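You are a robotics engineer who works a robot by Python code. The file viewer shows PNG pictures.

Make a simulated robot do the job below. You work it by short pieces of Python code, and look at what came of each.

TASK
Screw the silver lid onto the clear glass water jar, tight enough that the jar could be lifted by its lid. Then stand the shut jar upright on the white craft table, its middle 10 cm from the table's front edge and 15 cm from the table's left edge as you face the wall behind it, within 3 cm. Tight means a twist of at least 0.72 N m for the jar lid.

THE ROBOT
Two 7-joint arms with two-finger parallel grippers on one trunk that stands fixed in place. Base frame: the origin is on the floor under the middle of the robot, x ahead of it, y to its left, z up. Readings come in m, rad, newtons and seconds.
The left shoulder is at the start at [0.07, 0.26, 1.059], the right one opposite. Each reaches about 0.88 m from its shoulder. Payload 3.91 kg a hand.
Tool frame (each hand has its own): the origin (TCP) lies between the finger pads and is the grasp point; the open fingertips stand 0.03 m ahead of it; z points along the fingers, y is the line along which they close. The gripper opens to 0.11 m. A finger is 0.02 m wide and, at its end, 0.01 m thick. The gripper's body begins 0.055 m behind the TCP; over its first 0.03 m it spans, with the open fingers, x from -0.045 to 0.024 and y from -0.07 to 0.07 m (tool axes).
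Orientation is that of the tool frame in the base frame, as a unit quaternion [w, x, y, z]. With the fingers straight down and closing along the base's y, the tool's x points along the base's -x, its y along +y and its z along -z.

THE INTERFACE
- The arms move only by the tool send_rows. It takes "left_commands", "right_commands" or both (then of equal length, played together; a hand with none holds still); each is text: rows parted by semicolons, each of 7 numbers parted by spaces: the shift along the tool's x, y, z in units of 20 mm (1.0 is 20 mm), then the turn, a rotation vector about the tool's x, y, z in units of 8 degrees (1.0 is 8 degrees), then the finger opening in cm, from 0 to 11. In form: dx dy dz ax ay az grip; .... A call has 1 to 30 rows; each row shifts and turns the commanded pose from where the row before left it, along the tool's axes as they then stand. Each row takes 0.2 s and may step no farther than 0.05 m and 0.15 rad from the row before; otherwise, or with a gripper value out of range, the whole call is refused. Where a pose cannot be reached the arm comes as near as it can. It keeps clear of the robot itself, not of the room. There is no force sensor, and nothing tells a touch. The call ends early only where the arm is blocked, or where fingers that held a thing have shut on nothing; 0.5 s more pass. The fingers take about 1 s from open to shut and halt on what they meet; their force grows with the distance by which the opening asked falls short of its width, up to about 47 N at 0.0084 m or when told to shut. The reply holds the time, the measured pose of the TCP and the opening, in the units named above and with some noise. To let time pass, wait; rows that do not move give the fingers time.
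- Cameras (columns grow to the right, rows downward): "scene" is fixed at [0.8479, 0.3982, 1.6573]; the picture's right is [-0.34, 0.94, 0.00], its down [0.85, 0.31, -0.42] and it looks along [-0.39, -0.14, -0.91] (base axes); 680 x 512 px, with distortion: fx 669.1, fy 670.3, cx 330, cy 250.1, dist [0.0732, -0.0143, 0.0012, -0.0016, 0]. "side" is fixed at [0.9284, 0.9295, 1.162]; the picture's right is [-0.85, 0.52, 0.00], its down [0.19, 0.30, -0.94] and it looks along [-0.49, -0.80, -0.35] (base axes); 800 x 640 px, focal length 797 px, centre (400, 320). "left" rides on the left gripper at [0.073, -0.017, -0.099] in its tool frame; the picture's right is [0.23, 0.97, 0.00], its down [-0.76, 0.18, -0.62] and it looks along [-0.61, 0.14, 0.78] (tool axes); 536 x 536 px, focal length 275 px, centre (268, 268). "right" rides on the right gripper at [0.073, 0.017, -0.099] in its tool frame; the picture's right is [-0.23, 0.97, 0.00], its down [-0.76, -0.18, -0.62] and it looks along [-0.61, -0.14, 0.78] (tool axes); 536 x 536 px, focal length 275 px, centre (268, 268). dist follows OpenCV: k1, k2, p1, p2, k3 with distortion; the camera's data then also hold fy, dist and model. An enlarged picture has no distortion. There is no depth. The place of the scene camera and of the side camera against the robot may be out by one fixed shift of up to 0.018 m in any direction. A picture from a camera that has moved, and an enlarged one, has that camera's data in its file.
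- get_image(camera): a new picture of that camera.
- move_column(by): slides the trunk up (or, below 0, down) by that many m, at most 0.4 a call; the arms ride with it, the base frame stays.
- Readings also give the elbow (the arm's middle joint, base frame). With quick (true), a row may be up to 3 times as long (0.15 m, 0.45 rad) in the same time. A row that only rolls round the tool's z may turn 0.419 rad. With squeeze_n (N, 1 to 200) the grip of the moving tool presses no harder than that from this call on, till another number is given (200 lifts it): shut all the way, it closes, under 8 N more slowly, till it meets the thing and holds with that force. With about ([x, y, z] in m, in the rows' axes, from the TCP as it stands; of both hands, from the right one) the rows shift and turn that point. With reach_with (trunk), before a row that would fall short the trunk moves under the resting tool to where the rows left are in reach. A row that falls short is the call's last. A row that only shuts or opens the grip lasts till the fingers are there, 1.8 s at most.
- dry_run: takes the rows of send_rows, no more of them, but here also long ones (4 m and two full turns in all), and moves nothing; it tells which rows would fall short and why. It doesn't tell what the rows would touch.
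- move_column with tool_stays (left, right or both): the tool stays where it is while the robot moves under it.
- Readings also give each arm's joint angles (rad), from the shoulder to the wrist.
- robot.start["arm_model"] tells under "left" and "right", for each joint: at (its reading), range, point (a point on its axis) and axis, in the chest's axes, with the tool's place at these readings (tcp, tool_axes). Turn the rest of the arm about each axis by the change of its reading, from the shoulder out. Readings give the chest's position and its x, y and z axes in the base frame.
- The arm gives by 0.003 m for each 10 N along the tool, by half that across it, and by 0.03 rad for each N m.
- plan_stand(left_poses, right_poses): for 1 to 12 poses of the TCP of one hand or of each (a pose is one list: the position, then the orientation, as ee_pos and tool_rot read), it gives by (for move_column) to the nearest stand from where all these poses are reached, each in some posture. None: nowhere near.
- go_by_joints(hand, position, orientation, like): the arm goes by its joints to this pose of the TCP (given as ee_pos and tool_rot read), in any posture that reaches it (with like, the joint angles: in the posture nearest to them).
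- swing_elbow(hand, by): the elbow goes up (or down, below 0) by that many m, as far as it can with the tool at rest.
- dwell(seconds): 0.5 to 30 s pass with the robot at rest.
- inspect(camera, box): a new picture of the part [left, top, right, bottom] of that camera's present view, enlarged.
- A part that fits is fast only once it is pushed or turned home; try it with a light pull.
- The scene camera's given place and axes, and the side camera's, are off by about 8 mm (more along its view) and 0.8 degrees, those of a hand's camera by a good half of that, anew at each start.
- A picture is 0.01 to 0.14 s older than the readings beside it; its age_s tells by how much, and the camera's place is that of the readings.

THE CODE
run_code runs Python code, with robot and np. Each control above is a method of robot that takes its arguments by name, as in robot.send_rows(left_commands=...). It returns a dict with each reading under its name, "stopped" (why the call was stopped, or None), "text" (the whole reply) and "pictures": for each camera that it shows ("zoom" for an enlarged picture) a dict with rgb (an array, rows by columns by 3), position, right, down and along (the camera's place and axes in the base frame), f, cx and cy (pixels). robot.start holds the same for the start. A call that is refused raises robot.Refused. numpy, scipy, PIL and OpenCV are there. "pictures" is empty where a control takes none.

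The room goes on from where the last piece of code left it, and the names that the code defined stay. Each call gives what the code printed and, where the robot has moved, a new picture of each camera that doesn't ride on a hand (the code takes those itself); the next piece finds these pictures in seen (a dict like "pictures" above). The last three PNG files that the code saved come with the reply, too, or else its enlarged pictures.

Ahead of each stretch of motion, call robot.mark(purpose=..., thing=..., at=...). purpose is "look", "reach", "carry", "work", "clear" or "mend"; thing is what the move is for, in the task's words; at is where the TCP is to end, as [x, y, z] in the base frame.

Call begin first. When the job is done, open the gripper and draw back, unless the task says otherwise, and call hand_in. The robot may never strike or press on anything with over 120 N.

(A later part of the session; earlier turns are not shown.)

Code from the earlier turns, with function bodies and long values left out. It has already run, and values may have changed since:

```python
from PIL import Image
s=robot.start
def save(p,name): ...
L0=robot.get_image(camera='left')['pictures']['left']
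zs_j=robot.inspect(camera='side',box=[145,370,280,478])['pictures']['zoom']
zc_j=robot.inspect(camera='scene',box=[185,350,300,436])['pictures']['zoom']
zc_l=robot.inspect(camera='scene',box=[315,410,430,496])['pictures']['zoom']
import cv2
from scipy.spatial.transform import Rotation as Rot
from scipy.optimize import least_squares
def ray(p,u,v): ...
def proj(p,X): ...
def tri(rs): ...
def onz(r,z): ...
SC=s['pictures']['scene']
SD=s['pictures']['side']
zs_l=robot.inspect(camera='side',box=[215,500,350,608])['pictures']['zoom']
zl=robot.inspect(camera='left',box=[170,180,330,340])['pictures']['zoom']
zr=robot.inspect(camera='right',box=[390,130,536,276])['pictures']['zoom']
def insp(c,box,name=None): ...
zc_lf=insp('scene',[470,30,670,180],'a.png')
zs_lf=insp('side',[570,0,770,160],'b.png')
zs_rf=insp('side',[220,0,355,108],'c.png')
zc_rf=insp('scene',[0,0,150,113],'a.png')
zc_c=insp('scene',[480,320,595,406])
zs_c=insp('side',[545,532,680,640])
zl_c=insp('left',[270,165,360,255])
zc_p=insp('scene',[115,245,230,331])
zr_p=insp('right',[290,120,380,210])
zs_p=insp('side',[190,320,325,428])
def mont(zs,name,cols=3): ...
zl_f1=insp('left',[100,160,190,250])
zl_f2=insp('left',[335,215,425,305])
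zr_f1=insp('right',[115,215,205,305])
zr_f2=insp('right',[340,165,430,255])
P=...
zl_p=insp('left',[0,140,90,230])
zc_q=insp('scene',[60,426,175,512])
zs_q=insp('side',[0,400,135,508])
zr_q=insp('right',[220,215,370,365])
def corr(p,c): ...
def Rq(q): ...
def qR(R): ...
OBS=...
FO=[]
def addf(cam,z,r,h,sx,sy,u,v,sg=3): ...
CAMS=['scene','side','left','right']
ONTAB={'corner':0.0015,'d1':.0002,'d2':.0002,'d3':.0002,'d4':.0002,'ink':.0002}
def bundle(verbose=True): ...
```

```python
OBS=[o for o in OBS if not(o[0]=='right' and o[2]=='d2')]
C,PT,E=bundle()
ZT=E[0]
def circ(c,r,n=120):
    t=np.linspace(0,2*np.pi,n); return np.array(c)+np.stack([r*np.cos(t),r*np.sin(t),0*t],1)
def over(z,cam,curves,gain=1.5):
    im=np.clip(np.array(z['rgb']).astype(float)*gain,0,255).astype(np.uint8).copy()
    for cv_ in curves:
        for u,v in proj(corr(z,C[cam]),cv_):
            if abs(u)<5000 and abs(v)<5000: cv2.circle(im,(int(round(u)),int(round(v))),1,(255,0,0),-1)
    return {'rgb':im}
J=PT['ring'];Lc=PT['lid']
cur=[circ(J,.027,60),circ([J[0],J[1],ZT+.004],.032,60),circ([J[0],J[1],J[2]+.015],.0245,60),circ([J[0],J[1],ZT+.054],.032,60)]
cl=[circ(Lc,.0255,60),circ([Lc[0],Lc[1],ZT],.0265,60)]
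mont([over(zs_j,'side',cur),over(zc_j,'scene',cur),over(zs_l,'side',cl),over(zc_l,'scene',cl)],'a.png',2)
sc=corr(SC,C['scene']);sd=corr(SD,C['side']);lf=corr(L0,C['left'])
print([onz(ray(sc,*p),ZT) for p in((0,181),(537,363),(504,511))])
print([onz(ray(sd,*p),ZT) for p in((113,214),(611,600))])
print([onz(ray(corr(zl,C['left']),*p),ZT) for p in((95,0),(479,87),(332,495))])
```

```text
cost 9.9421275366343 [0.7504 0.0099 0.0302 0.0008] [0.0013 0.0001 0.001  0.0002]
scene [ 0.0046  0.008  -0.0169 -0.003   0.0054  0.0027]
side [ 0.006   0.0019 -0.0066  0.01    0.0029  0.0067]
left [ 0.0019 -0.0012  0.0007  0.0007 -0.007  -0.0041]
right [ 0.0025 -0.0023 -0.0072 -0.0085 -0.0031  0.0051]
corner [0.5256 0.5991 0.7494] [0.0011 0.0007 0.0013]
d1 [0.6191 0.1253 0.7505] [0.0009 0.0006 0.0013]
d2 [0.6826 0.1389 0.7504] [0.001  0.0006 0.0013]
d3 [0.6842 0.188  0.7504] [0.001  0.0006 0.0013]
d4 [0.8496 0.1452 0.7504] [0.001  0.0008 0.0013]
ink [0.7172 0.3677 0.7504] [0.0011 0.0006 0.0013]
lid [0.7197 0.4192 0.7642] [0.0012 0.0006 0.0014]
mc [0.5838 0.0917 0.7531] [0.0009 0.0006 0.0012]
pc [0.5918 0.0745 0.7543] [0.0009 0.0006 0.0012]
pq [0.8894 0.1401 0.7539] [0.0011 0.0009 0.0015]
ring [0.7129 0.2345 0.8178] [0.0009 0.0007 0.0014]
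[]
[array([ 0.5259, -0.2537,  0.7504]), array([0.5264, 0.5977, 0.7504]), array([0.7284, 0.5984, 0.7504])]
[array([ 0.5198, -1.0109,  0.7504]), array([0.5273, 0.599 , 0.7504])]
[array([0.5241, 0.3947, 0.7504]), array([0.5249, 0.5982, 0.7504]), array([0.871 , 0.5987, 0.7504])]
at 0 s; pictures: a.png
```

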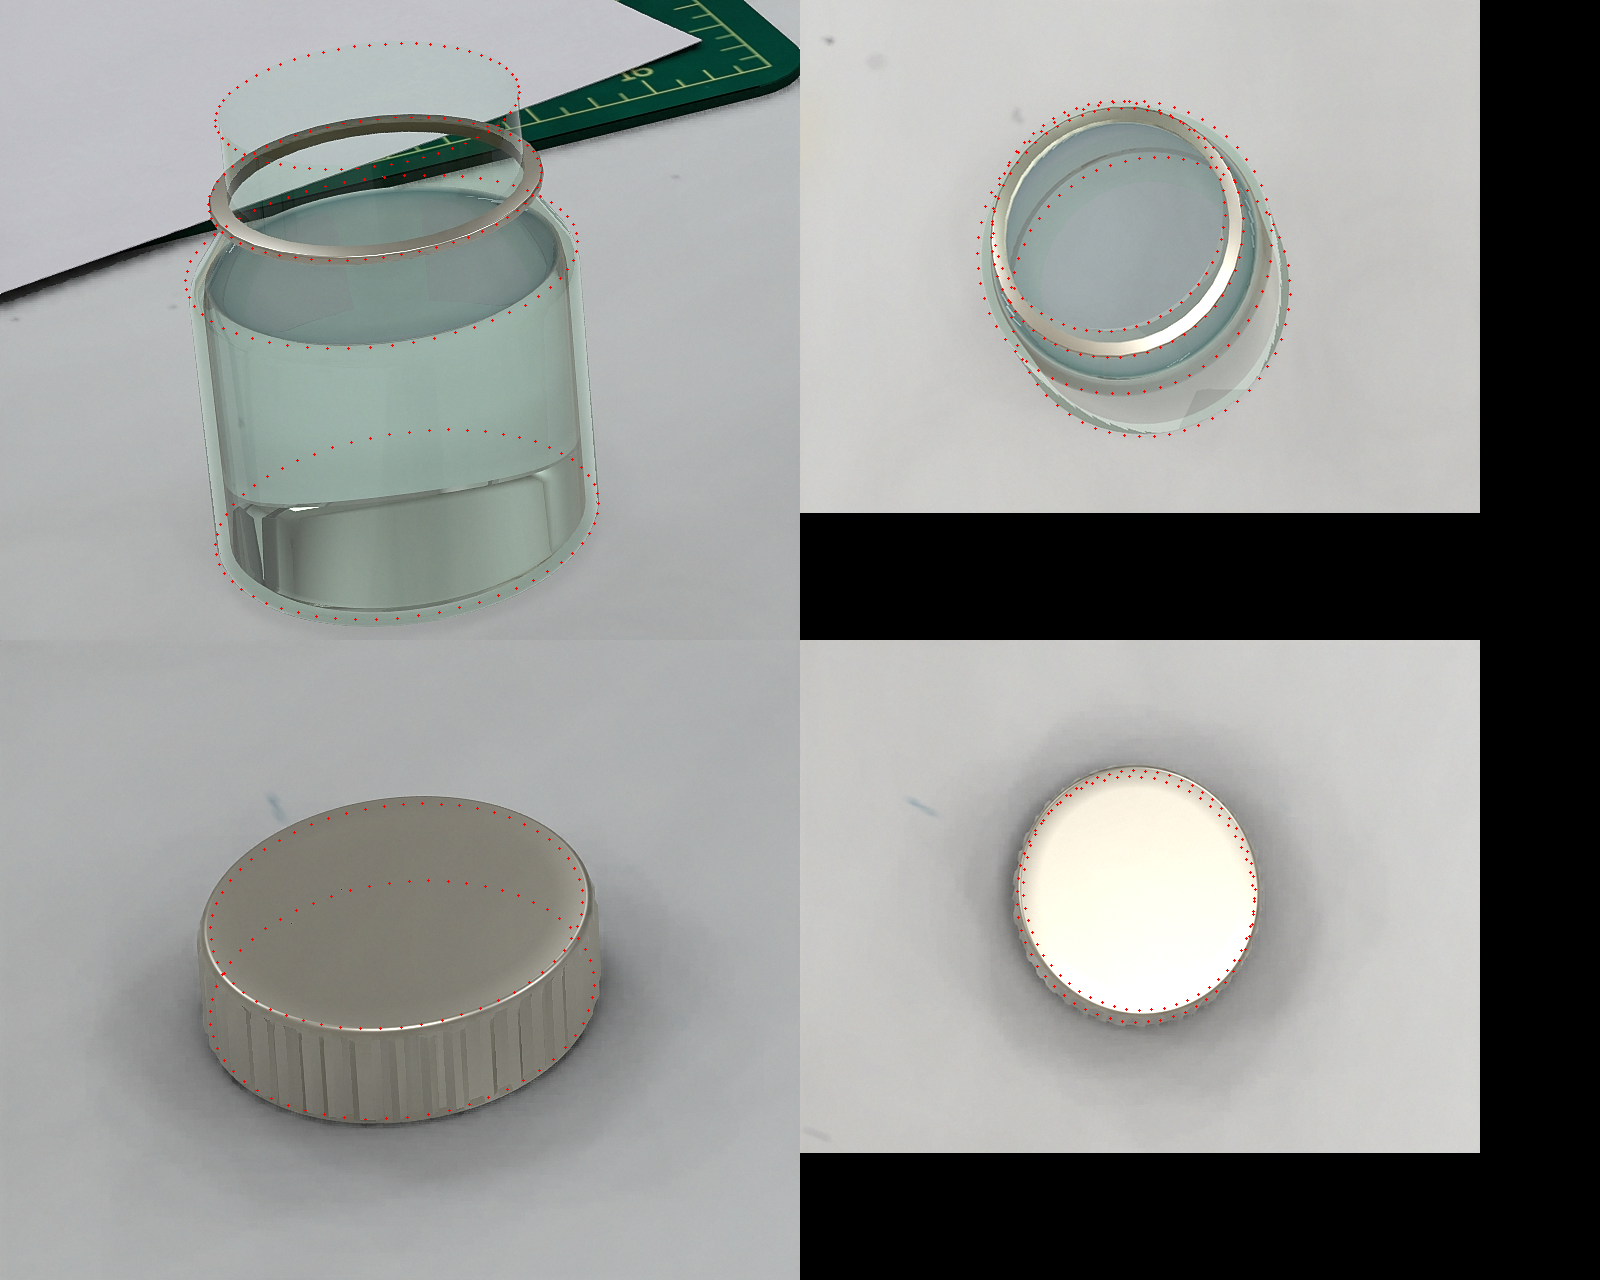

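```python
AM=s['arm_model']
def fk(h,q,chest=np.array([0,0,1.0595])):
    m=AM[h];R=np.eye(3);t=np.zeros(3);pts=[]
    for i in range(7):
        p=np.array(m['point'][i]);a=np.array(m['axis'][i]);a/=np.linalg.norm(a)
        pts.append(R@p+t+chest)
        Ri=Rot.from_rotvec(a*(q[i]-m['at'][i])).as_matrix()
        t=R@(p-Ri@p)+t;R=R@Ri
    return R@m['tcp']+t+chest,R@np.array(m['tool_axes']).T,np.array(pts)
def ik(h,p,R,q0,chest=np.array([0,0,1.0595])):
    rg=np.array(AM[h]['range'])
    def f(q):
        a,b,_=fk(h,q,chest);return np.r_[(a-p)*100,Rot.from_matrix(b@R.T).as_rotvec()*30,0.02*(q-q0)]
    so=least_squares(f,np.clip(q0,rg[:,0]+1e-3,rg[:,1]-1e-3),bounds=(rg[:,0],rg[:,1]))
    return so.x,np.linalg.norm(so.fun[:6])
RD=np.diag([-1.,1,-1])
def Rdown(yaw): return Rot.from_euler('z',yaw,degrees=True).as_matrix()@RD
def Rside(a,p):
    a,p=np.radians([a,p]);z=np.array([np.cos(a)*np.cos(p),np.sin(a)*np.cos(p),-np.sin(p)])
    x=np.array([np.cos(a)*np.sin(p),np.sin(a)*np.sin(p),np.cos(p)]);return np.stack([x,np.cross(z,x),z],1)
qL=np.array(s['left_joint angles']);qRr=np.array(s['right_joint angles'])
for cz in(1.06,1.0,0.95):
    ch=np.array([0,0,cz]);print('chest',cz)
    for nm,p in(('lid',[.7197,.4192,.7825]),('jar',[.713,.2345,.856]),('jarup',[.713,.2345,.88]),('goal',[.6255,.449,.853])):
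        q,e=ik('left',np.array(p),Rdown(0),qL,ch);print(nm,q,round(e,3),fk('left',q,ch)[2][3])
    for a in(30,45,60):
        R=Rside(a,15);p=np.array([.713,.2345,.78])-R[:,2]*.012
        for q7 in(-3,0):
            q0=qRr.copy();q0[6]=q7
            q,e=ik('right',p,R,q0,ch);print(a,q,round(e,3),fk('right',q,ch)[2][3:6].round(3).tolist())
R=Rside(45,15);p=np.array([.713,.2345,.78])-R[:,2]*.012
print(robot.plan_stand(left_poses=[[.7197,.4192,.7825]+qR(Rdown(0)),[.713,.2345,.88]+qR(Rdown(0))],right_poses=[list(p)+qR(R)]*2)['text'])
```

```text
chest 1.06
lid [-1.1519  2.5656  0.5425  1.2466 -0.7168  0.4966  2.3482] 9.033 [0.3786 0.4526 1.1686]
jar [-1.1519  2.5656  1.0024  1.4778 -1.0162  0.3214  2.5177] 12.016 [0.3796 0.4441 1.1799]
jarup [-1.1519  2.5656  1.0657  1.4538 -1.0887  0.3256  2.4915] 11.719 [0.3794 0.4432 1.1817]
goal [-1.1519  2.5656  0.7054  1.1223 -1.1351  0.5772  2.094 ] 0.205 [0.3795 0.4491 1.1722]
30 [ 1.0928 -0.2965 -1.5634  0.7825  0.1819 -0.5595 -1.9104] 0.0 [[0.383, -0.12, 0.898], [0.505, 0.07, 0.836], [0.544, 0.137, 0.832]]
30 [ 1.422  -0.4014 -2.3013  0.792  -0.0338 -0.6234 -0.9002] 0.0 [[0.402, -0.091, 0.989], [0.515, 0.079, 0.876], [0.544, 0.137, 0.832]]
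45 [ 1.1391 -0.2163 -1.5693  0.7925  0.0515 -0.2552 -1.8858] 0.0 [[0.4, -0.149, 0.908], [0.536, 0.031, 0.846], [0.575, 0.097, 0.832]]
45 [ 1.4758 -0.3797 -2.5656  0.7776  0.2263 -0.3858 -0.81  ] 0.0 [[0.411, -0.104, 1.001], [0.545, 0.036, 0.87], [0.575, 0.096, 0.832]]
60 [ 1.1685 -0.2301 -1.5109  0.6083 -0.0916  0.1508 -1.9744] 0.0 [[0.403, -0.144, 0.92], [0.57, 0.008, 0.856], [0.615, 0.066, 0.832]]
60 [ 1.3586 -0.3375 -2.5315  0.5196  0.4305  0.0294 -0.9589] 0.0 [[0.408, -0.118, 0.961], [0.576, 0.001, 0.851], [0.615, 0.065, 0.832]]
chest 1.0
lid [-1.1519  2.5656  0.7068  1.1447 -0.9488  0.5203  2.2084] 7.618 [0.3795 0.4491 1.1123]
jar [-1.1519  2.5656  1.1635  1.4174 -1.1977  0.3247  2.4507] 11.526 [0.379  0.4421 1.1244]
jarup [-1.1519  2.5656  1.23    1.3932 -1.2691  0.3191  2.4234] 11.561 [0.3786 0.4415 1.1264]
goal [-1.1519  2.5656  0.9446  0.9631 -1.4545  0.5037  1.8781] 0.191 [0.3797 0.4449 1.1183]
30 [ 1.2232 -0.2428 -1.5731  0.9498  0.0545 -0.6874 -1.7745] 0.0 [[0.408, -0.139, 0.877], [0.516, 0.065, 0.838], [0.544, 0.137, 0.832]]
30 [ 1.6145 -0.4014 -2.3212  0.9441 -0.1659 -0.6394 -0.6974] 0.0 [[0.41, -0.092, 0.994], [0.515, 0.086, 0.883], [0.544, 0.137, 0.832]]
45 [ 1.2703 -0.1647 -1.6034  0.9509 -0.029  -0.3616 -1.7444] 0.0 [[0.421, -0.168, 0.89], [0.544, 0.027, 0.846], [0.575, 0.097, 0.832]]
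45 [ 1.6613 -0.3732 -2.5656  0.944   0.1749 -0.4257 -0.695 ] 0.0 [[0.417, -0.107, 1.005], [0.546, 0.038, 0.874], [0.575, 0.096, 0.832]]
60 [ 1.2843 -0.1567 -1.5607  0.8069 -0.1198  0.0361 -1.8307] 0.0 [[0.424, -0.171, 0.896], [0.576, 0.002, 0.853], [0.615, 0.065, 0.832]]
60 [ 1.5581 -0.2991 -2.5309  0.7617  0.4043 -0.0685 -0.8977] 0.0 [[0.426, -0.132, 0.97], [0.582, -0.001, 0.855], [0.615, 0.065, 0.832]]
chest 0.95
lid [-1.1519  2.5656  0.8696  1.0553 -1.1616  0.4927  2.0754] 7.26 [0.3798 0.4461 1.0663]
jar [-1.1519  2.5656  1.3028  1.3675 -1.3443  0.3085  2.3948] 11.74 [0.378  0.4409 1.0785]
jarup [-1.1519  2.5656  1.3703  1.3442 -1.411   0.2949  2.3699] 12.032 [0.3775 0.4405 1.0804]
goal [-1.0378  2.5656  0.8799  1.0095 -1.4661  0.5652  1.888 ] 1.322 [0.3645 0.4459 1.1011]
30 [ 1.3293 -0.2204 -1.5537  1.0327 -0.0767 -0.7477 -1.655 ] 0.0 [[0.422, -0.147, 0.864], [0.522, 0.063, 0.843], [0.544, 0.137, 0.832]]
30 [ 1.7501 -0.4014 -2.3096  1.0211 -0.2514 -0.6113 -0.5795] 0.0 [[0.408, -0.091, 0.99], [0.512, 0.09, 0.885], [0.544, 0.137, 0.832]]
45 [ 1.3794 -0.1421 -1.6106  1.032  -0.1107 -0.4088 -1.6299] 0.0 [[0.433, -0.176, 0.878], [0.548, 0.026, 0.849], [0.575, 0.096, 0.832]]
45 [ 1.7986 -0.3753 -2.5656  1.0305  0.1373 -0.4198 -0.5972] 0.0 [[0.413, -0.106, 1.003], [0.544, 0.04, 0.876], [0.575, 0.096, 0.832]]
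60 [ 1.3826 -0.1252 -1.5763  0.9011 -0.1605 -0.0132 -1.73  ] 0.0 [[0.435, -0.182, 0.88], [0.579, 0.0, 0.852], [0.615, 0.065, 0.832]]
60 [ 1.6853 -0.2783 -2.5033  0.8731  0.3702 -0.086  -0.8555] 0.0 [[0.429, -0.139, 0.966], [0.583, -0.001, 0.856], [0.616, 0.065, 0.832]]
by: None
at 0 s; pictures: scene, side
```

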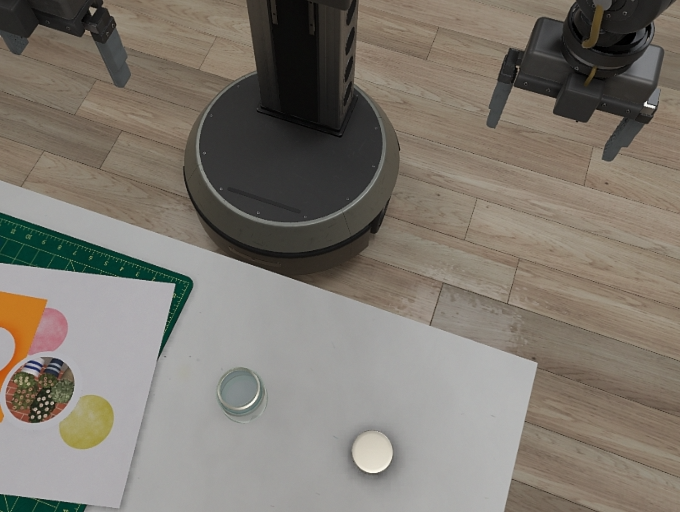

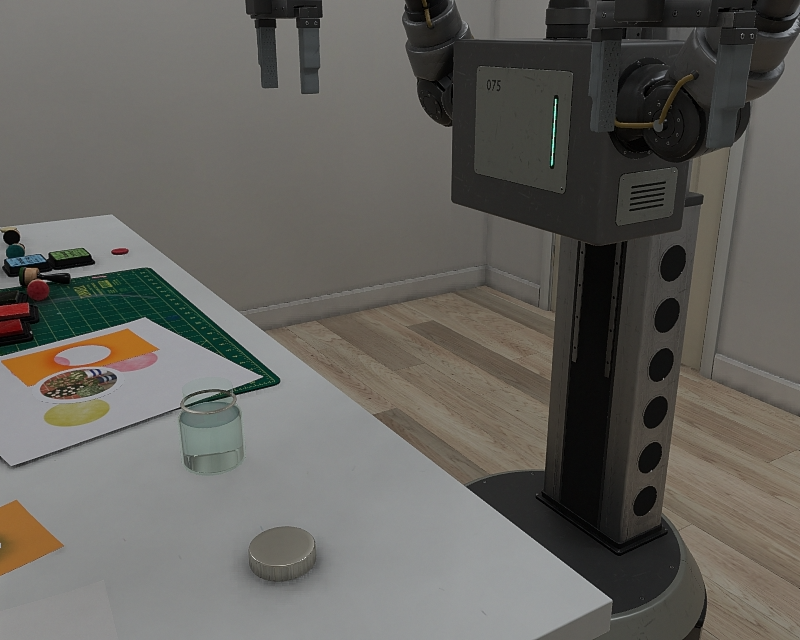

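```python
rng=np.random.default_rng(0)
def ikall(h,p,R,ch,n=25):
    rg=np.array(AM[h]['range']);out=[]
    for i in range(n):
        q,e=ik(h,np.array(p),R,rng.uniform(rg[:,0],rg[:,1]),ch);out.append((e,q))
    out.sort(key=lambda a:a[0]);return out
for cz in(1.16,1.06):
    ch=np.array([0,0,cz]);print('chest',cz)
    for nm,p in(('lid',[.7197,.4192,.7825]),('jarup',[.713,.2345,.88])):
        for e,q in ikall('left',p,Rdown(0),ch)[:8]: print(nm,q.round(2),round(e,3),fk('left',q,ch)[2][3].round(2))
for p in([.7197,.4192,.7825],[.713,.2345,.88],[.713,.2345,.853],[.6255,.449,.853]):
    print(p,robot.plan_stand(left_poses=[p+qR(Rdown(0))])['text'])
R=Rside(45,15);p=np.array([.713,.2345,.78])-R[:,2]*.012
print(robot.plan_stand(right_poses=[list(p)+qR(R)])['text'])
```

```text
chest 1.16
lid [ 1.21  0.22  0.09  0.18 -0.   -1.39 -0.24] 0.33 [0.42 0.35 1.06]
lid [ 1.21  0.22  0.09  0.18  0.   -1.39 -0.24] 0.33 [0.42 0.35 1.06]
lid [ 1.21  0.22  0.09  0.18  0.   -1.39 -0.24] 0.33 [0.42 0.35 1.06]
lid [ 1.21  0.22  0.09  0.18  0.   -1.39 -0.24] 0.33 [0.42 0.35 1.06]
lid [ 1.21  0.22  0.09  0.18 -0.   -1.39 -0.24] 0.33 [0.42 0.35 1.06]
lid [ 1.21  0.22  0.09  0.18  0.   -1.39 -0.24] 0.33 [0.43 0.35 1.06]
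lid [ 1.45  0.24 -2.57  0.33 -0.86  0.85  2.08] 2.596 [0.44 0.33 1.09]
lid [ 1.45  0.24 -2.57  0.33 -0.86  0.85  2.08] 2.596 [0.44 0.33 1.09]
jarup [ 1.04 -0.03 -0.02  0.88 -0.   -1.92  0.04] 0.0 [0.41 0.25 0.99]
jarup [ 1.04 -0.03 -0.09  0.87  0.19 -1.92 -0.11] 0.0 [0.41 0.25 1.  ]
jarup [ 1.65 -0.03 -2.57  0.45 -1.06  0.9   2.26] 0.033 [0.45 0.23 1.16]
jarup [ 1.65 -0.03 -2.57  0.45 -1.07  0.9   2.26] 0.033 [0.45 0.23 1.16]
jarup [ 1.65 -0.03 -2.57  0.45 -1.06  0.9   2.26] 0.033 [0.45 0.23 1.16]
jarup [ 1.65 -0.03 -2.57  0.45 -1.06  0.9   2.26] 0.033 [0.45 0.23 1.16]
jarup [ 1.65 -0.03 -2.57  0.46 -1.06  0.9   2.26] 0.033 [0.45 0.23 1.16]
jarup [ 1.65 -0.03 -2.57  0.45 -1.07  0.9   2.26] 0.033 [0.45 0.23 1.16]
chest 1.06
lid [ 1.33  0.31  0.07  0.23 -0.7  -1.57  0.38] 0.0 [0.43 0.38 1.  ]
lid [ 1.15  0.23  0.12  0.61 -0.1  -1.78 -0.16] 0.0 [0.42 0.35 0.94]
lid [ 1.16  0.24  0.15  0.59 -0.25 -1.77 -0.03] 0.0 [0.42 0.35 0.94]
lid [ 1.21  0.19 -0.01  0.49  0.5  -1.73 -0.67] 0.0 [0.43 0.33 0.96]
lid [ 1.17  0.2   0.02  0.57  0.31 -1.76 -0.5 ] 0.0 [0.42 0.34 0.95]
lid [ 1.15  0.22  0.12  0.61 -0.09 -1.78 -0.16] 0.0 [0.42 0.35 0.94]
lid [ 1.19  0.25  0.18  0.54 -0.41 -1.75  0.1 ] 0.0 [0.42 0.36 0.95]
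lid [ 1.65  0.22  2.57  0.45  1.    0.9  -2.51] 1.836 [0.44 0.36 1.06]
jarup [ 1.56  0.07  0.07  0.03 -1.2  -1.65  1.13] 0.0 [0.45 0.29 1.09]
jarup [ 1.42 -0.09 -0.43  0.33  1.21 -2.01 -1.03] 0.0 [0.45 0.21 1.03]
jarup [ 1.42  0.01  0.41  0.33 -1.21 -2.01  1.1 ] 0.0 [0.45 0.28 1.03]
jarup [ 1.56 -0.15 -0.07  0.03  1.2  -1.65 -1.05] 0.0 [0.44 0.2  1.09]
jarup [ 1.42 -0.09 -0.43  0.33  1.21 -2.01 -1.03] 0.0 [0.45 0.21 1.03]
jarup [ 1.83 -0.02 -2.57  0.54 -1.19  0.97  2.19] 0.531 [0.44 0.24 1.13]
jarup [ 1.83 -0.02 -2.57  0.54 -1.19  0.97  2.19] 0.531 [0.44 0.24 1.13]
jarup [ 1.83 -0.02 -2.57  0.54 -1.19  0.97  2.19] 0.531 [0.44 0.24 1.13]
[0.7197, 0.4192, 0.7825] by: None
[0.713, 0.2345, 0.88] by: 0.1
[0.713, 0.2345, 0.853] by: 0.0
[0.6255, 0.449, 0.853] by: 0.0
by: -0.2
at 0 s; pictures: scene, side
```

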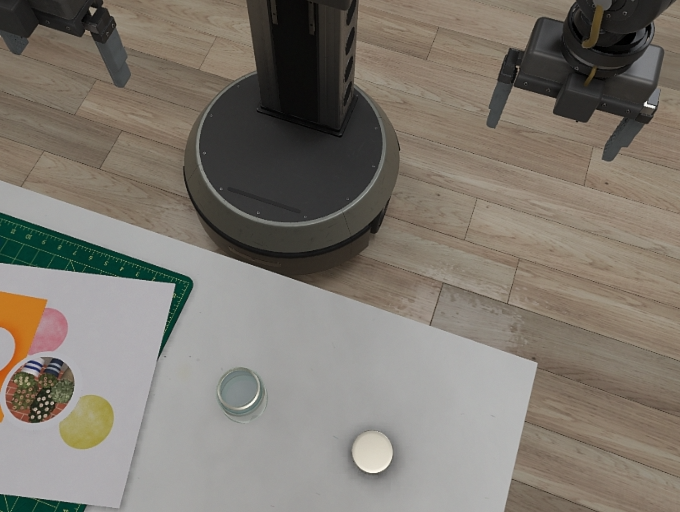

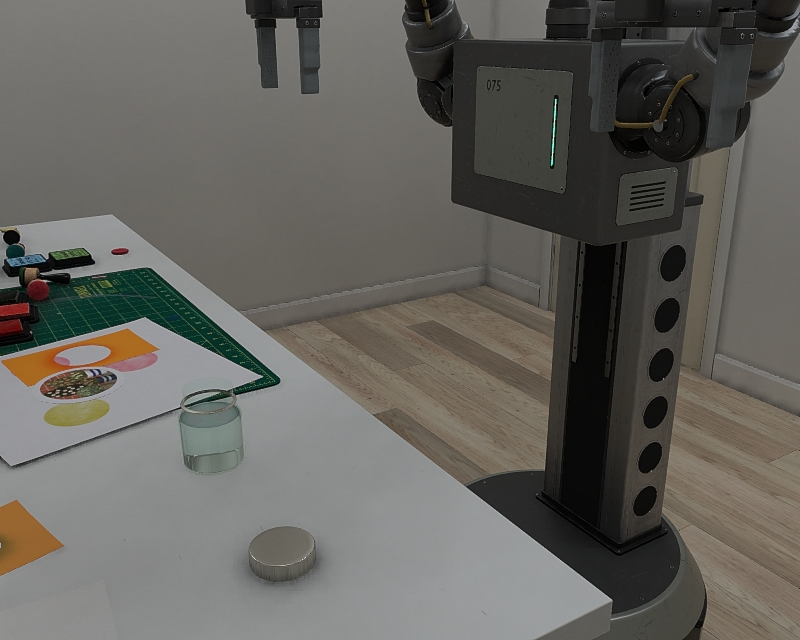

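```python
import time
t0=time.time()
def ps(**k):
    return robot.plan_stand(**k)['by']
for nm,p in(('lid',[.7197,.4192,.7825]),('lidup',[.7197,.4192,.83]),('jarup',[.713,.2345,.88]),('jar',[.713,.2345,.853])):
    print(nm,[(y,ps(left_poses=[p+qR(Rdown(y))])) for y in(-135,-90,-45,0,45,90,135,170)],time.time()-t0)
for pit in(10,20,30):
    o=[]
    for a in(15,30,45,60):
        R=Rside(a,pit);p=np.array([.713,.2345,.78])-R[:,2]*.012
        o.append((a,ps(right_poses=[list(p)+qR(R)])))
    print(pit,o)
```

```text
lid [(-135, None), (-90, None), (-45, None), (0, None), (45, None), (90, None), (135, None), (170, None)] 0.9170212745666504
lidup [(-135, None), (-90, None), (-45, None), (0, None), (45, None), (90, None), (135, None), (170, None)] 1.8376579284667969
jarup [(-135, 0.0), (-90, 0.0), (-45, 0.0), (0, 0.1), (45, 0.1), (90, 0.0), (135, 0.0), (170, 0.0)] 2.757706880569458
jar [(-135, 0.0), (-90, 0.0), (-45, -0.1), (0, 0.0), (45, -0.1), (90, 0.0), (135, 0.0), (170, 0.0)] 3.7756330966949463
10 [(15, -0.2), (30, -0.2), (45, -0.2), (60, -0.2)]
20 [(15, -0.2), (30, -0.2), (45, -0.2), (60, -0.2)]
30 [(15, None), (30, -0.1), (45, -0.1), (60, -0.2)]
at 0 s; pictures: scene, side
```

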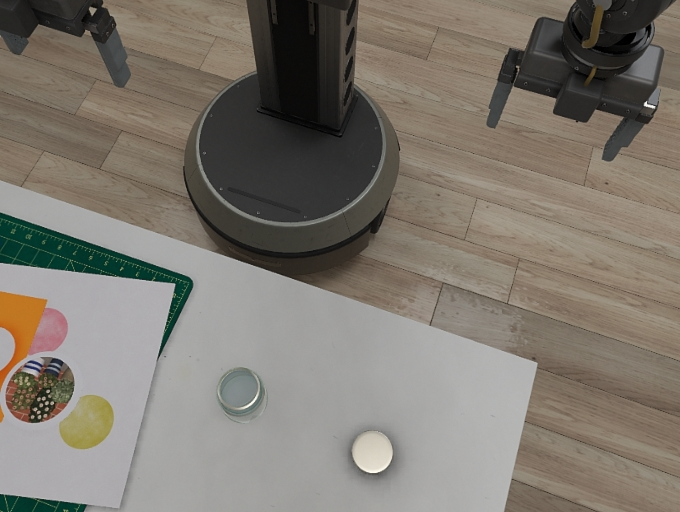

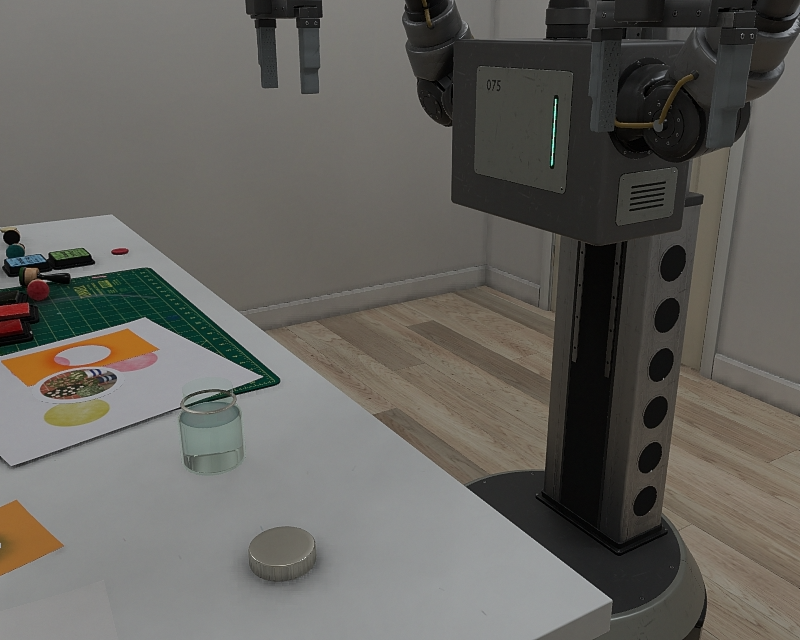

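```python
def lean(R,az,t): # lean fingers outward (tip farther along azimuth az) by t deg
    a=np.radians(az);ax=np.array([np.sin(a),-np.cos(a),0]);return Rot.from_rotvec(ax*np.radians(t)).as_matrix()@R
print(lean(RD,0,10)[:,2])
for x in(.69,.70,.705,.71,.715): print(x,ps(left_poses=[[x,.4192,.7825]+qR(Rdown(170))]))
for t in(1,2,3,5,8,12,20):
    R=lean(Rdown(170),14,t);p=np.array([.7197,.4192,.7575])-R[:,2]*.025
    print(t,ps(left_poses=[list(p)+qR(R)]))
def row(p0,R0,p1,R1,g):
    d=R0.T@(np.array(p1)-p0)/.02;a=np.degrees(Rot.from_matrix(R0.T@R1).as_rotvec())/8
    return ' '.join('%.4f'%v for v in[*d,*a])+' %.2f'%g
pL=np.array(s['left_ee_pos']);pR=np.array(s['right_ee_pos'])
print(robot.dry_run(left_commands=row(pL,RD,[.7197,.4192,.7825],RD,8))['text'])
R=Rside(40,20);p=np.array([.713,.2345,.78])-R[:,2]*.012
print(robot.dry_run(right_commands=row(pR,RD,p,R,11))['text'])
print(robot.dry_run(left_commands=row(pL,RD,[.6255,.449,.853],RD,8)))
```

```text
[ 0.1736  0.     -0.9848]
0.69 0.0
0.7 0.0
0.705 -0.1
0.71 None
0.715 None
1 None
2 None
3 None
5 0.0
8 -0.1
12 -0.1
20 -0.1
left hand would fall short: row 1 (row 1: joint 1, 2 at its end (1 is at the shoulder); short by 0.137 m and 0.0 rad; another posture of the arm reaches the last pose; with reach_with the robot looks for a place from which the rows are in reach)
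every row is in reach
{'stopped': None, 'text': 'every row is in reach', 'every row is in reach': '', 'pictures': {}}
at 0 s; pictures: scene, side
```

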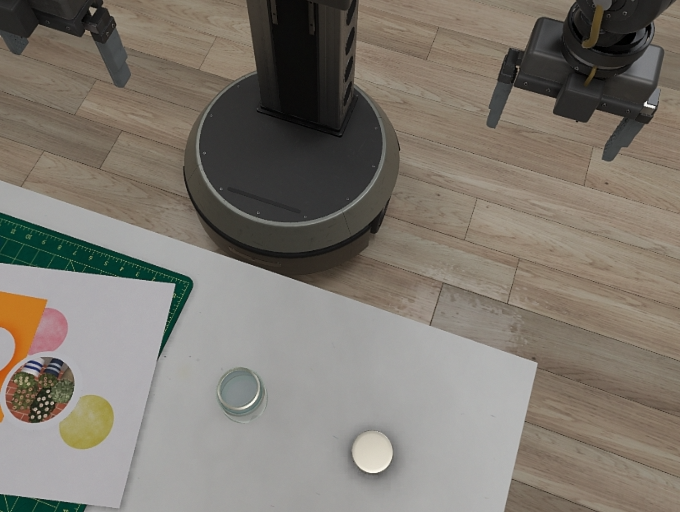

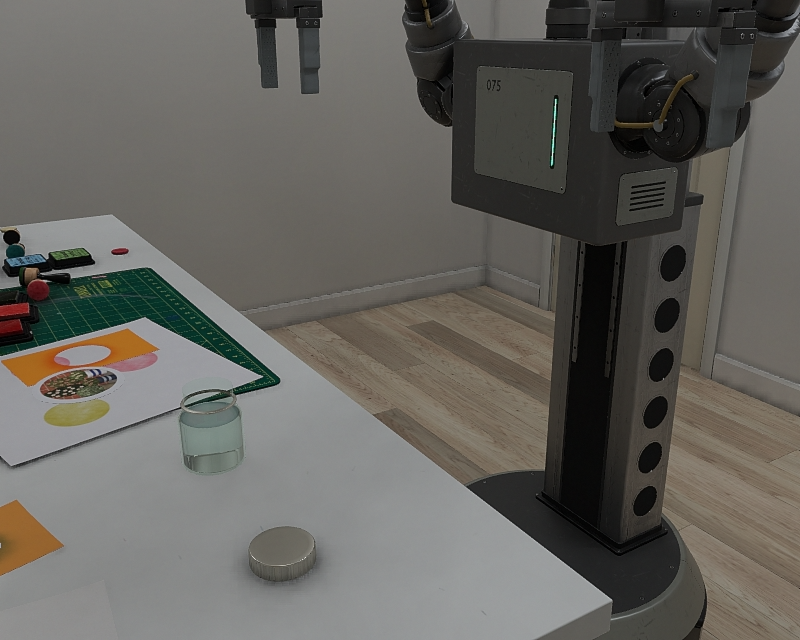

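```python
def ikq5(h,p,R,q0,ch,q5):
    rg=np.array(AM[h]['range']).copy(); rg[5]=[-2.3,2.3]
    def f(q):
        a,b,_=fk(h,q,ch);return np.r_[(a-p)*100,Rot.from_matrix(b@R.T).as_rotvec()*30,3*(q[4]-q5),0.002*(q-q0)]
    so=least_squares(f,q0,bounds=(rg[:,0],rg[:,1]));return so.x,np.linalg.norm(so.fun[:6])
q0=np.array([1.1,0,0,.7,0,-1.8,0])
for cz in(1.06,1.09,1.12):
    ch=np.array([0,0,cz]);print('chest',cz)
    for q5 in(0,-.4,-.8,-1.0,-1.1,-1.2):
        q,e=ikq5('left',np.array([.713,.2345,.854]),RD,q0,ch,q5);print(' jar',q.round(2),round(e,2),fk('left',q,ch)[2][3].round(3))
    q,e=ikq5('left',np.array([.7197,.4192,.7825]),RD,q0,ch,0);print(' lid',q.round(2),round(e,2))
    R=Rside(40,18);p=np.array([.713,.2345,.778])-R[:,2]*.012
    q,e=ik('right',p,R,qRr,ch);print(' right',q.round(2),round(e,2))
ch=np.array([0,0,1.06])
qg,e=ik('left',np.array([.7197,.4192,.84]),Rdown(165),np.array([1.15,.23,.12,.6,-.1,-1.8,2.7]),ch);print(qg,e)
for t in np.linspace(0,1,9):
    a,b,pts=fk('left',qL+(qg-qL)*t,ch);print(a,b[:,2],pts[3])
```

```text
chest 1.06
 jar [ 1.13 -0.04 -0.02  0.93  0.   -2.06  0.04] 0.0 [0.425 0.246 0.926]
 jar [ 1.15 -0.07  0.17  0.89 -0.4  -2.07  0.34] 0.0 [0.427 0.241 0.933]
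 jar [ 1.21 -0.07  0.36  0.76 -0.8  -2.08  0.67] 0.0 [0.434 0.243 0.954]
 jar [ 1.26 -0.06  0.43  0.63 -1.   -2.08  0.85] 0.0 [0.439 0.251 0.972]
 jar [ 1.3  -0.03  0.44  0.53 -1.1  -2.06  0.96] 0.0 [0.442 0.26  0.986]
 jar [ 1.37  0.01  0.37  0.36 -1.2  -1.96  1.08] 0.0 [0.446 0.276 1.012]
 lid [ 1.15  0.22  0.1   0.62 -0.   -1.78 -0.24] 0.0
 right [ 1.16 -0.24 -1.6   0.81  0.02 -0.39 -1.81] 0.0
chest 1.09
 jar [ 1.09 -0.04 -0.02  0.92  0.   -2.    0.04] 0.0 [0.419 0.246 0.942]
 jar [ 1.11 -0.06  0.16  0.88 -0.4  -2.01  0.35] 0.0 [0.422 0.243 0.948]
 jar [ 1.17 -0.06  0.32  0.74 -0.8  -2.01  0.67] 0.0 [0.43  0.248 0.969]
 jar [ 1.23 -0.04  0.36  0.61 -1.   -1.99  0.86] 0.0 [0.436 0.258 0.989]
 jar [ 1.27 -0.01  0.35  0.5  -1.1  -1.95  0.97] 0.0 [0.44  0.267 1.005]
 jar [ 1.36  0.05  0.21  0.29 -1.2  -1.78  1.1 ] 0.0 [0.446 0.284 1.041]
 lid [ 1.14  0.22  0.1   0.55 -0.   -1.7  -0.24] 0.0
 right [ 1.09 -0.28 -1.57  0.7   0.06 -0.31 -1.89] 0.0
chest 1.12
 jar [ 1.05 -0.03 -0.02  0.89  0.   -1.95  0.04] 0.0 [0.414 0.246 0.959]
 jar [ 1.07 -0.05  0.14  0.85 -0.4  -1.95  0.35] 0.0 [0.417 0.246 0.966]
 jar [ 1.14 -0.04  0.27  0.71 -0.8  -1.93  0.69] 0.0 [0.426 0.254 0.988]
 jar [ 1.2  -0.01  0.28  0.56 -1.   -1.89  0.88] 0.0 [0.433 0.266 1.01 ]
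 jar [ 1.25  0.02  0.23  0.44 -1.1  -1.81  0.99] 0.0 [0.439 0.276 1.031]
 jar [ 1.37  0.07  0.01  0.2  -1.17 -1.57  1.1 ] 0.04 [0.446 0.287 1.075]
 lid [ 1.14  0.22  0.1   0.44 -0.   -1.6  -0.24] 0.0
 right [ 1.03 -0.34 -1.52  0.54  0.1  -0.21 -1.98] 0.0
[ 1.2124  0.2267  0.1161  0.6758 -0.0934 -1.899   2.7156] 5.257386798186564e-06
[0.4017 0.4886 1.1088] [-0.0011  0.0008 -1.    ] [0.1463 0.4844 1.3567]
[0.4589 0.5858 1.1311] [ 0.4825  0.0041 -0.8759] [0.0962 0.5608 1.2903]
[0.4954 0.6925 1.15  ] [ 0.8026  0.12   -0.5843] [0.0742 0.613  1.1997]
[0.5112 0.7964 1.1342] [ 0.8817  0.3422 -0.3249] [0.0872 0.6371 1.1007]
[0.5272 0.8667 1.0659] [ 0.7777  0.568  -0.2692] [0.1341 0.6309 1.0109]
[0.5661 0.8685 0.9612] [ 0.6088  0.6608 -0.4389] [0.2066 0.5951 0.9454]
[0.6298 0.7831 0.8639] [ 0.4423  0.5474 -0.7105] [0.2905 0.5325 0.9144]
[0.6929 0.6214 0.8175] [ 0.2561  0.2776 -0.9259] [0.3689 0.448  0.9208]
[0.7197 0.4192 0.84  ] [-0. -0. -1.] [0.4253 0.3485 0.9599]
at 0 s; pictures: none, as the robot has not moved
```

```python
for up in(.04,.06,.08,.10,.12):
    for a,pit in((35,15),(40,20),(45,15),(45,20),(50,20)):
        R=Rside(a,pit);p=np.array([.713,.2345,.778-up])-R[:,2]*.013
        pre=p-R[:,2]*.08
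        print(up,a,pit,robot.dry_run(right_commands=row(pR,RD,pre,R,11)+';'+row(pre,R,p,R,11))['text'][:170])
```

```text
0.04 35 15 every row is in reach
0.04 40 20 every row is in reach
0.04 45 15 every row is in reach
0.04 45 20 every row is in reach
0.04 50 20 every row is in reach
0.06 35 15 every row is in reach
0.06 40 20 every row is in reach
0.06 45 15 every row is in reach
0.06 45 20 every row is in reach
0.06 50 20 every row is in reach
0.08 35 15 right hand would fall short: row 2 (row 2: the arm is stretched; short by 0.009 m and 0.0 rad; the last pose is in reach with the trunk moved by -0.15 m; with reach_with 
0.08 40 20 every row is in reach
0.08 45 15 right hand would fall short: row 2 (row 2: the arm would meet the robot's body; short by 0.007 m and 0.0 rad; the last pose is in reach with the trunk moved by -0.15 m; w
0.08 45 20 every row is in reach
0.08 50 20 right hand would fall short: row 2 (row 2: the arm would meet the robot's body; short by 0.004 m and 0.0 rad; the last pose is in reach with the trunk moved by -0.05 m; w
0.1 35 15 right hand would fall short: row 2 (row 2: the arm is stretched; short by 0.018 m and 0.0 rad; the last pose is in reach with the trunk moved by -0.15 m; with reach_with 
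0.1 40 20 right hand would fall short: row 2 (row 2: joint 2 at its end (1 is at the shoulder); short by 0.01 m and 0.0 rad; the last pose is in reach with the trunk moved by -0.15
0.1 45 15 right hand would fall short: row 2 (row 2: the arm would meet the robot's body; short by 0.015 m and 0.0 rad; the last pose is in reach with the trunk moved by -0.05 m; w
0.1 45 20 right hand would fall short: row 2 (row 2: joint 2 at its end (1 is at the shoulder); short by 0.01 m and 0.0 rad; the last pose is in reach with the trunk moved by -0.05
0.1 50 20 right hand would fall short: row 2 (row 2: the arm would meet the robot's body; short by 0.013 m and 0.0 rad; the last pose is in reach with the trunk moved by -0.05 m; w
0.12 35 15 right hand would fall short: row 2 (row 2: the arm is stretched; short by 0.029 m and 0.0 rad; the last pose is in reach with the trunk moved by -0.2 m; with reach_with t
0.12 40 20 right hand would fall short: row 2 (row 2: the arm is stretched; short by 0.02 m and 0.0 rad; the last pose is in reach with the trunk moved by -0.05 m; with reach_with t
0.12 45 15 right hand would fall short: row 2 (row 2: the arm would meet the robot's body; short by 0.026 m and 0.0 rad; the last pose is in reach with the trunk moved by -0.2 m; wi
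0.12 45 20 right hand would fall short: row 2 (row 2: the arm is stretched; short by 0.021 m and 0.0 rad; the last pose is in reach with the trunk moved by -0.05 m; with reach_with 
0.12 50 20 right hand would fall short: row 2 (row 2: the arm would meet the robot's body; short by 0.022 m and 0.0 rad; the last pose is in reach with the trunk moved by -0.05 m; w
at 0 s; pictures: scene, side
```

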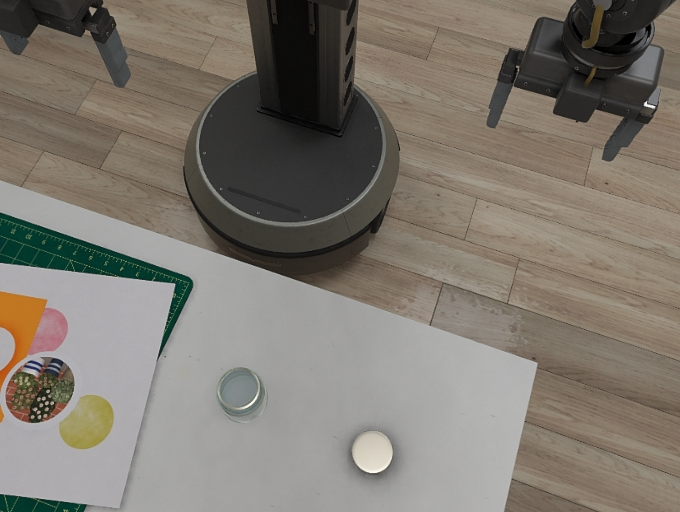

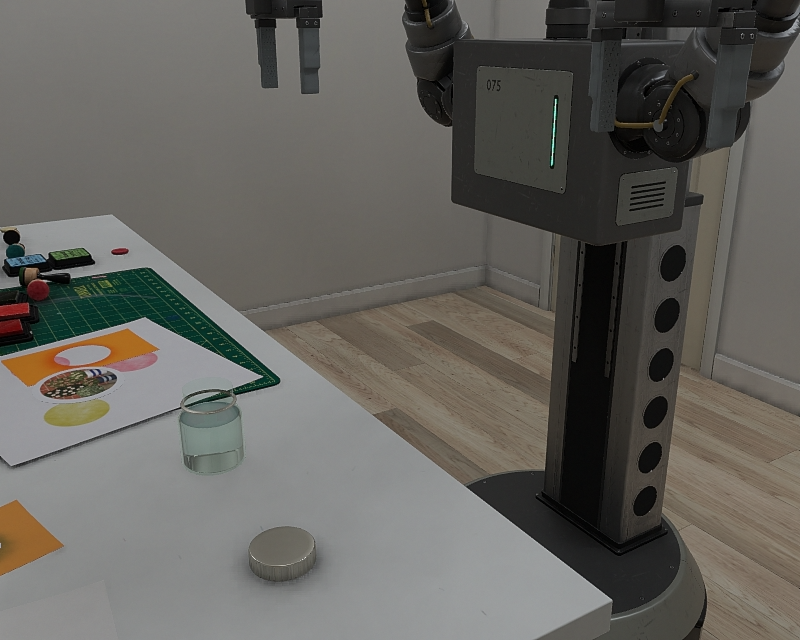

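```python
def show(r):
    print('t',r['t'],'stopped',r['stopped'],'chest',r['chest position'])
    for h in('left','right'):
        R=Rq(r[h+'_tool_rot'])
        print(h,r[h+'_ee_pos'],'z',R[:,2],'yaw %.2f'%np.degrees(np.arctan2(-R[0,1],R[1,1])),'open',r[h+'_opening'],r[h+'_joint angles'])
P1=np.array([.7197,.4192,.87])
qg,e=ik('left',P1,Rdown(165),np.array([1.15,.23,.12,.6,-.1,-1.8,2.7]));print(qg,e)
robot.mark(purpose='reach',thing='silver lid',at=[.7197,.4192,.783])
try:
    r=robot.go_by_joints(hand='left',position=P1.tolist(),orientation=[float(v) for v in qR(Rdown(165))],like=qg.tolist());show(r);print(r['text'])
except robot.Refused as ex: print('refused',ex)
```

```text
[ 1.2555  0.2288  0.1105  0.6837 -0.0944 -1.9491  2.7162] 5.914476272147599e-06
t 5.8 stopped None chest [-0.0002, 0.0002, 1.0598]
left [0.7199, 0.4194, 0.8706] z [ 0.0017 -0.0022 -1.    ] yaw 164.71 open 0.11 [1.251, 0.227, 0.112, 0.696, -0.094, -1.957, 2.714]
right [0.4973, -0.0152, 1.1198] z [-0.002  0.    -1.   ] yaw -0.11 open 0.1101 [2.667, -0.143, -2.396, 1.435, -0.627, 1.192, -3.004]
t: 5.8
left_ee_pos: [0.7199, 0.4194, 0.8706]
left_tool_rot: [0.001, 0.991, -0.133, 0.001]
left_opening: 0.11
left_joint angles: [1.251, 0.227, 0.112, 0.696, -0.094, -1.957, 2.714]
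left_elbow: [0.4295, 0.3497, 0.9714]
right_ee_pos: [0.4973, -0.0152, 1.1198]
right_tool_rot: [-0.001, 0.001, 1.0, 0.0]
right_opening: 0.1101
right_joint angles: [2.667, -0.143, -2.396, 1.435, -0.627, 1.192, -3.004]
right_elbow: [0.2595, -0.1871, 1.3786]
trunk travel left (down, up): [-0.569, 0.371]
chest position: [-0.0002, 0.0002, 1.0598]
chest axes: [[1.0, 0.0, -0.0003], [0.0, 1.0, 0.0001], [0.0003, -0.0001, 1.0]]
at 6 s; pictures: scene, side
```

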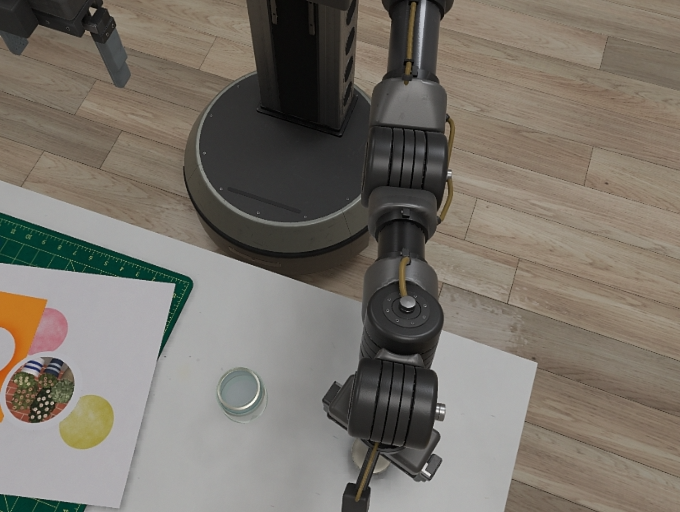

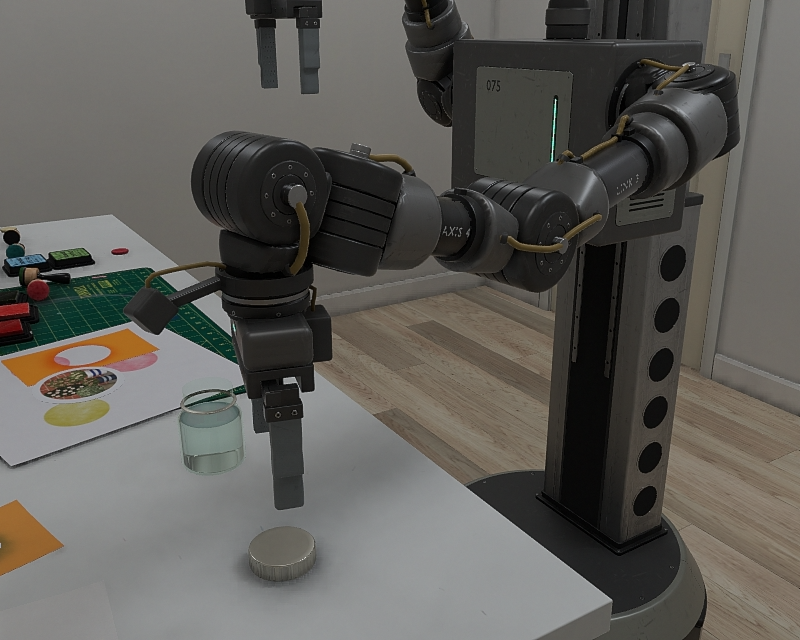

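```python
r1=r
L1=robot.get_image(camera='left')['pictures']['left'];save(L1,'a.png')
def rows(ps_,g): return ';'.join(row(np.array(ps_[i][0]),ps_[i][1],ps_[i+1][0],ps_[i+1][1],g) for i in range(len(ps_)-1))
pl=np.array(r['left_ee_pos']);Rl=Rq(r['left_tool_rot'])
for up in(0,.03,.05,.07):
    d=np.array([0,0,-up])
    W=[(pl,Rl),(np.array([.7197,.4192,.7825])+d,Rdown(165)),(np.array([.7197,.38,.875])+d,Rdown(160)),(np.array([.713,.2345,.875])+d,Rdown(160)),(np.array([.713,.2345,.855])+d,Rdown(160))]
    for y in range(130,-171,-30): W.append((np.array([.713,.2345,.854])+d,Rdown(y)))
    print(up,robot.dry_run(left_commands=rows(W,5.4))['text'])
z1=insp('side',[100,240,400,600],'b.png')
```

```text
0 left hand would fall short: row 14, 15 (row 14: joint 6, 7 at its end (1 is at the shoulder); short by 0.003 m and 0.262 rad; another posture of the arm reaches the last pose; with reach_with the robot looks for a place from which the rows are in reach)
0.03 every row is in reach
0.05 every row is in reach
0.07 every row is in reach
at 6 s; pictures: scene, side, a.png, b.png
```

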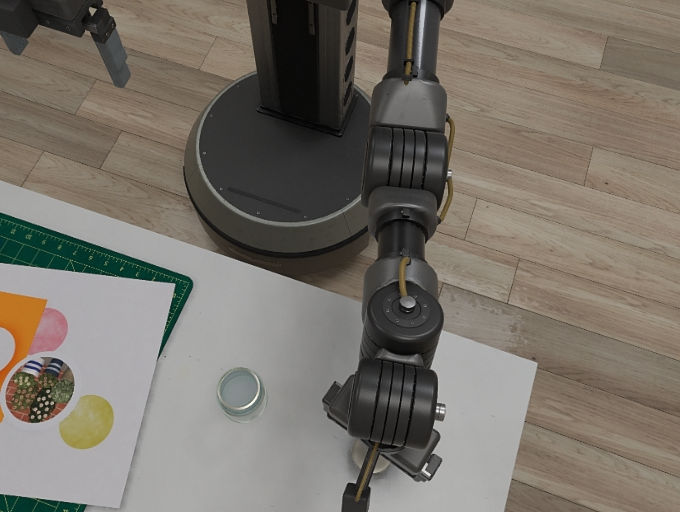

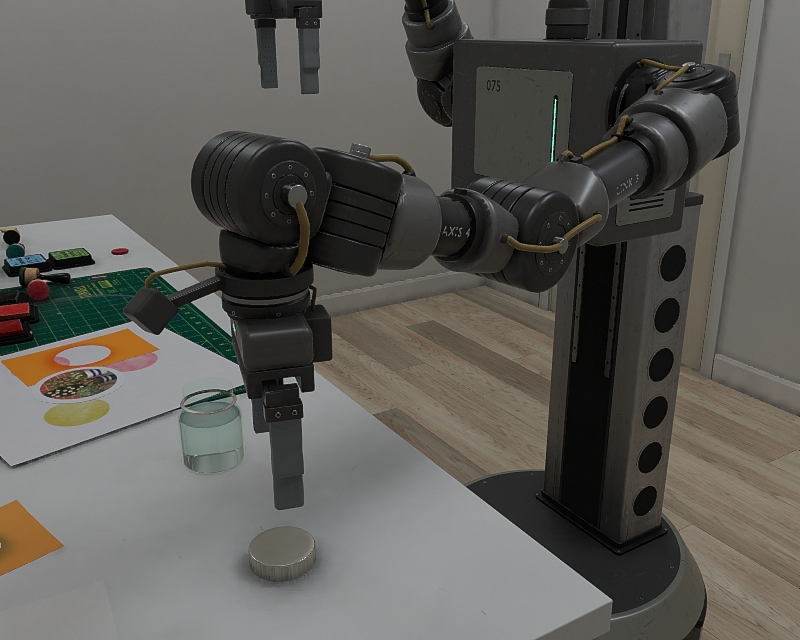

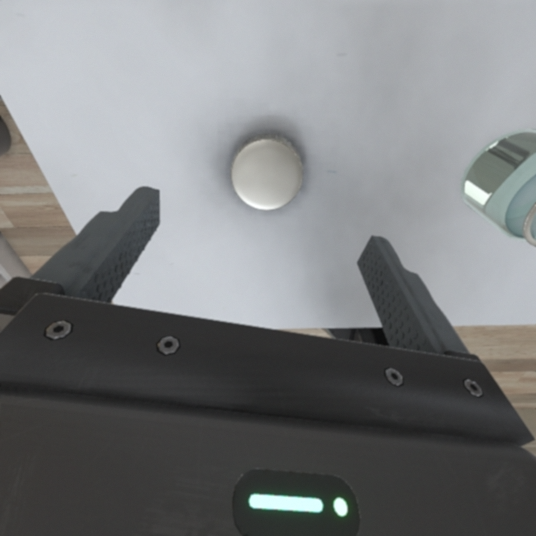

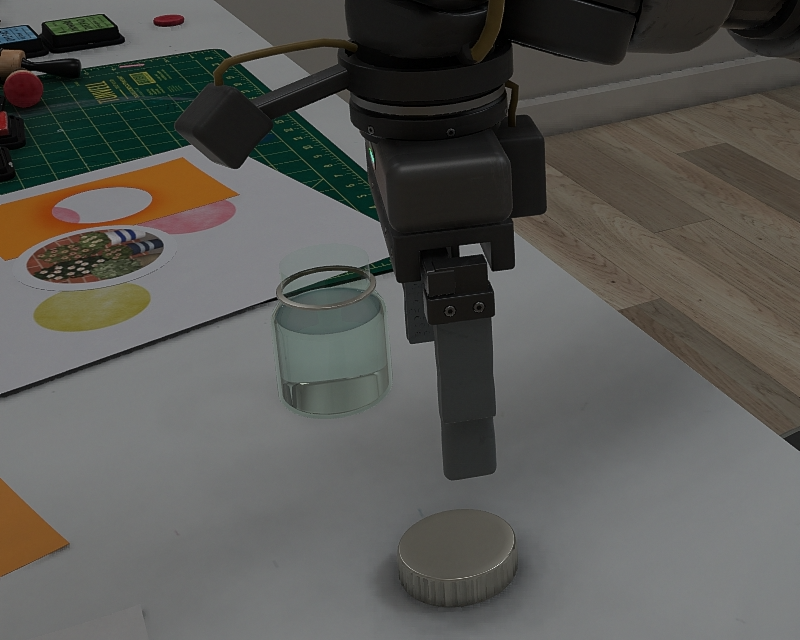

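```python
zl1=insp('left',[215,110,345,240]);zl1j=insp('left',[426,130,536,260]);zs1=insp('side',[220,470,355,578])
cl=[circ(PT['lid'],.0263,60),np.array([PT['ink']])]
Rl=Rq(r1['left_tool_rot'])
tips=np.array([pl+Rl@[sx*.0099,sy*.0558,.0302] for sx in(-1,1) for sy in(-1,1)])
mont([over(zl1,'left',cl,1.1),over(zl1j,'left',[circ(PT['ring'],.027),circ([*PT['ring'][:2],ZT+.002],.0315)],1.1),over(zs1,'side',[tips],2)],'a.png',2)
print(proj(corr(zl1,C['left']),[PT['lid'],PT['ink']]),proj(corr(zs1,C['side']),tips))
```

```text
[[215.6105 285.4791]
 [485.6474 263.0075]] [[ 481.3176  179.7891]
 [ 345.7092 -233.3429]
 [ 319.9877  206.1316]
 [ 207.307  -214.1676]]
at 6 s; pictures: a.png
```

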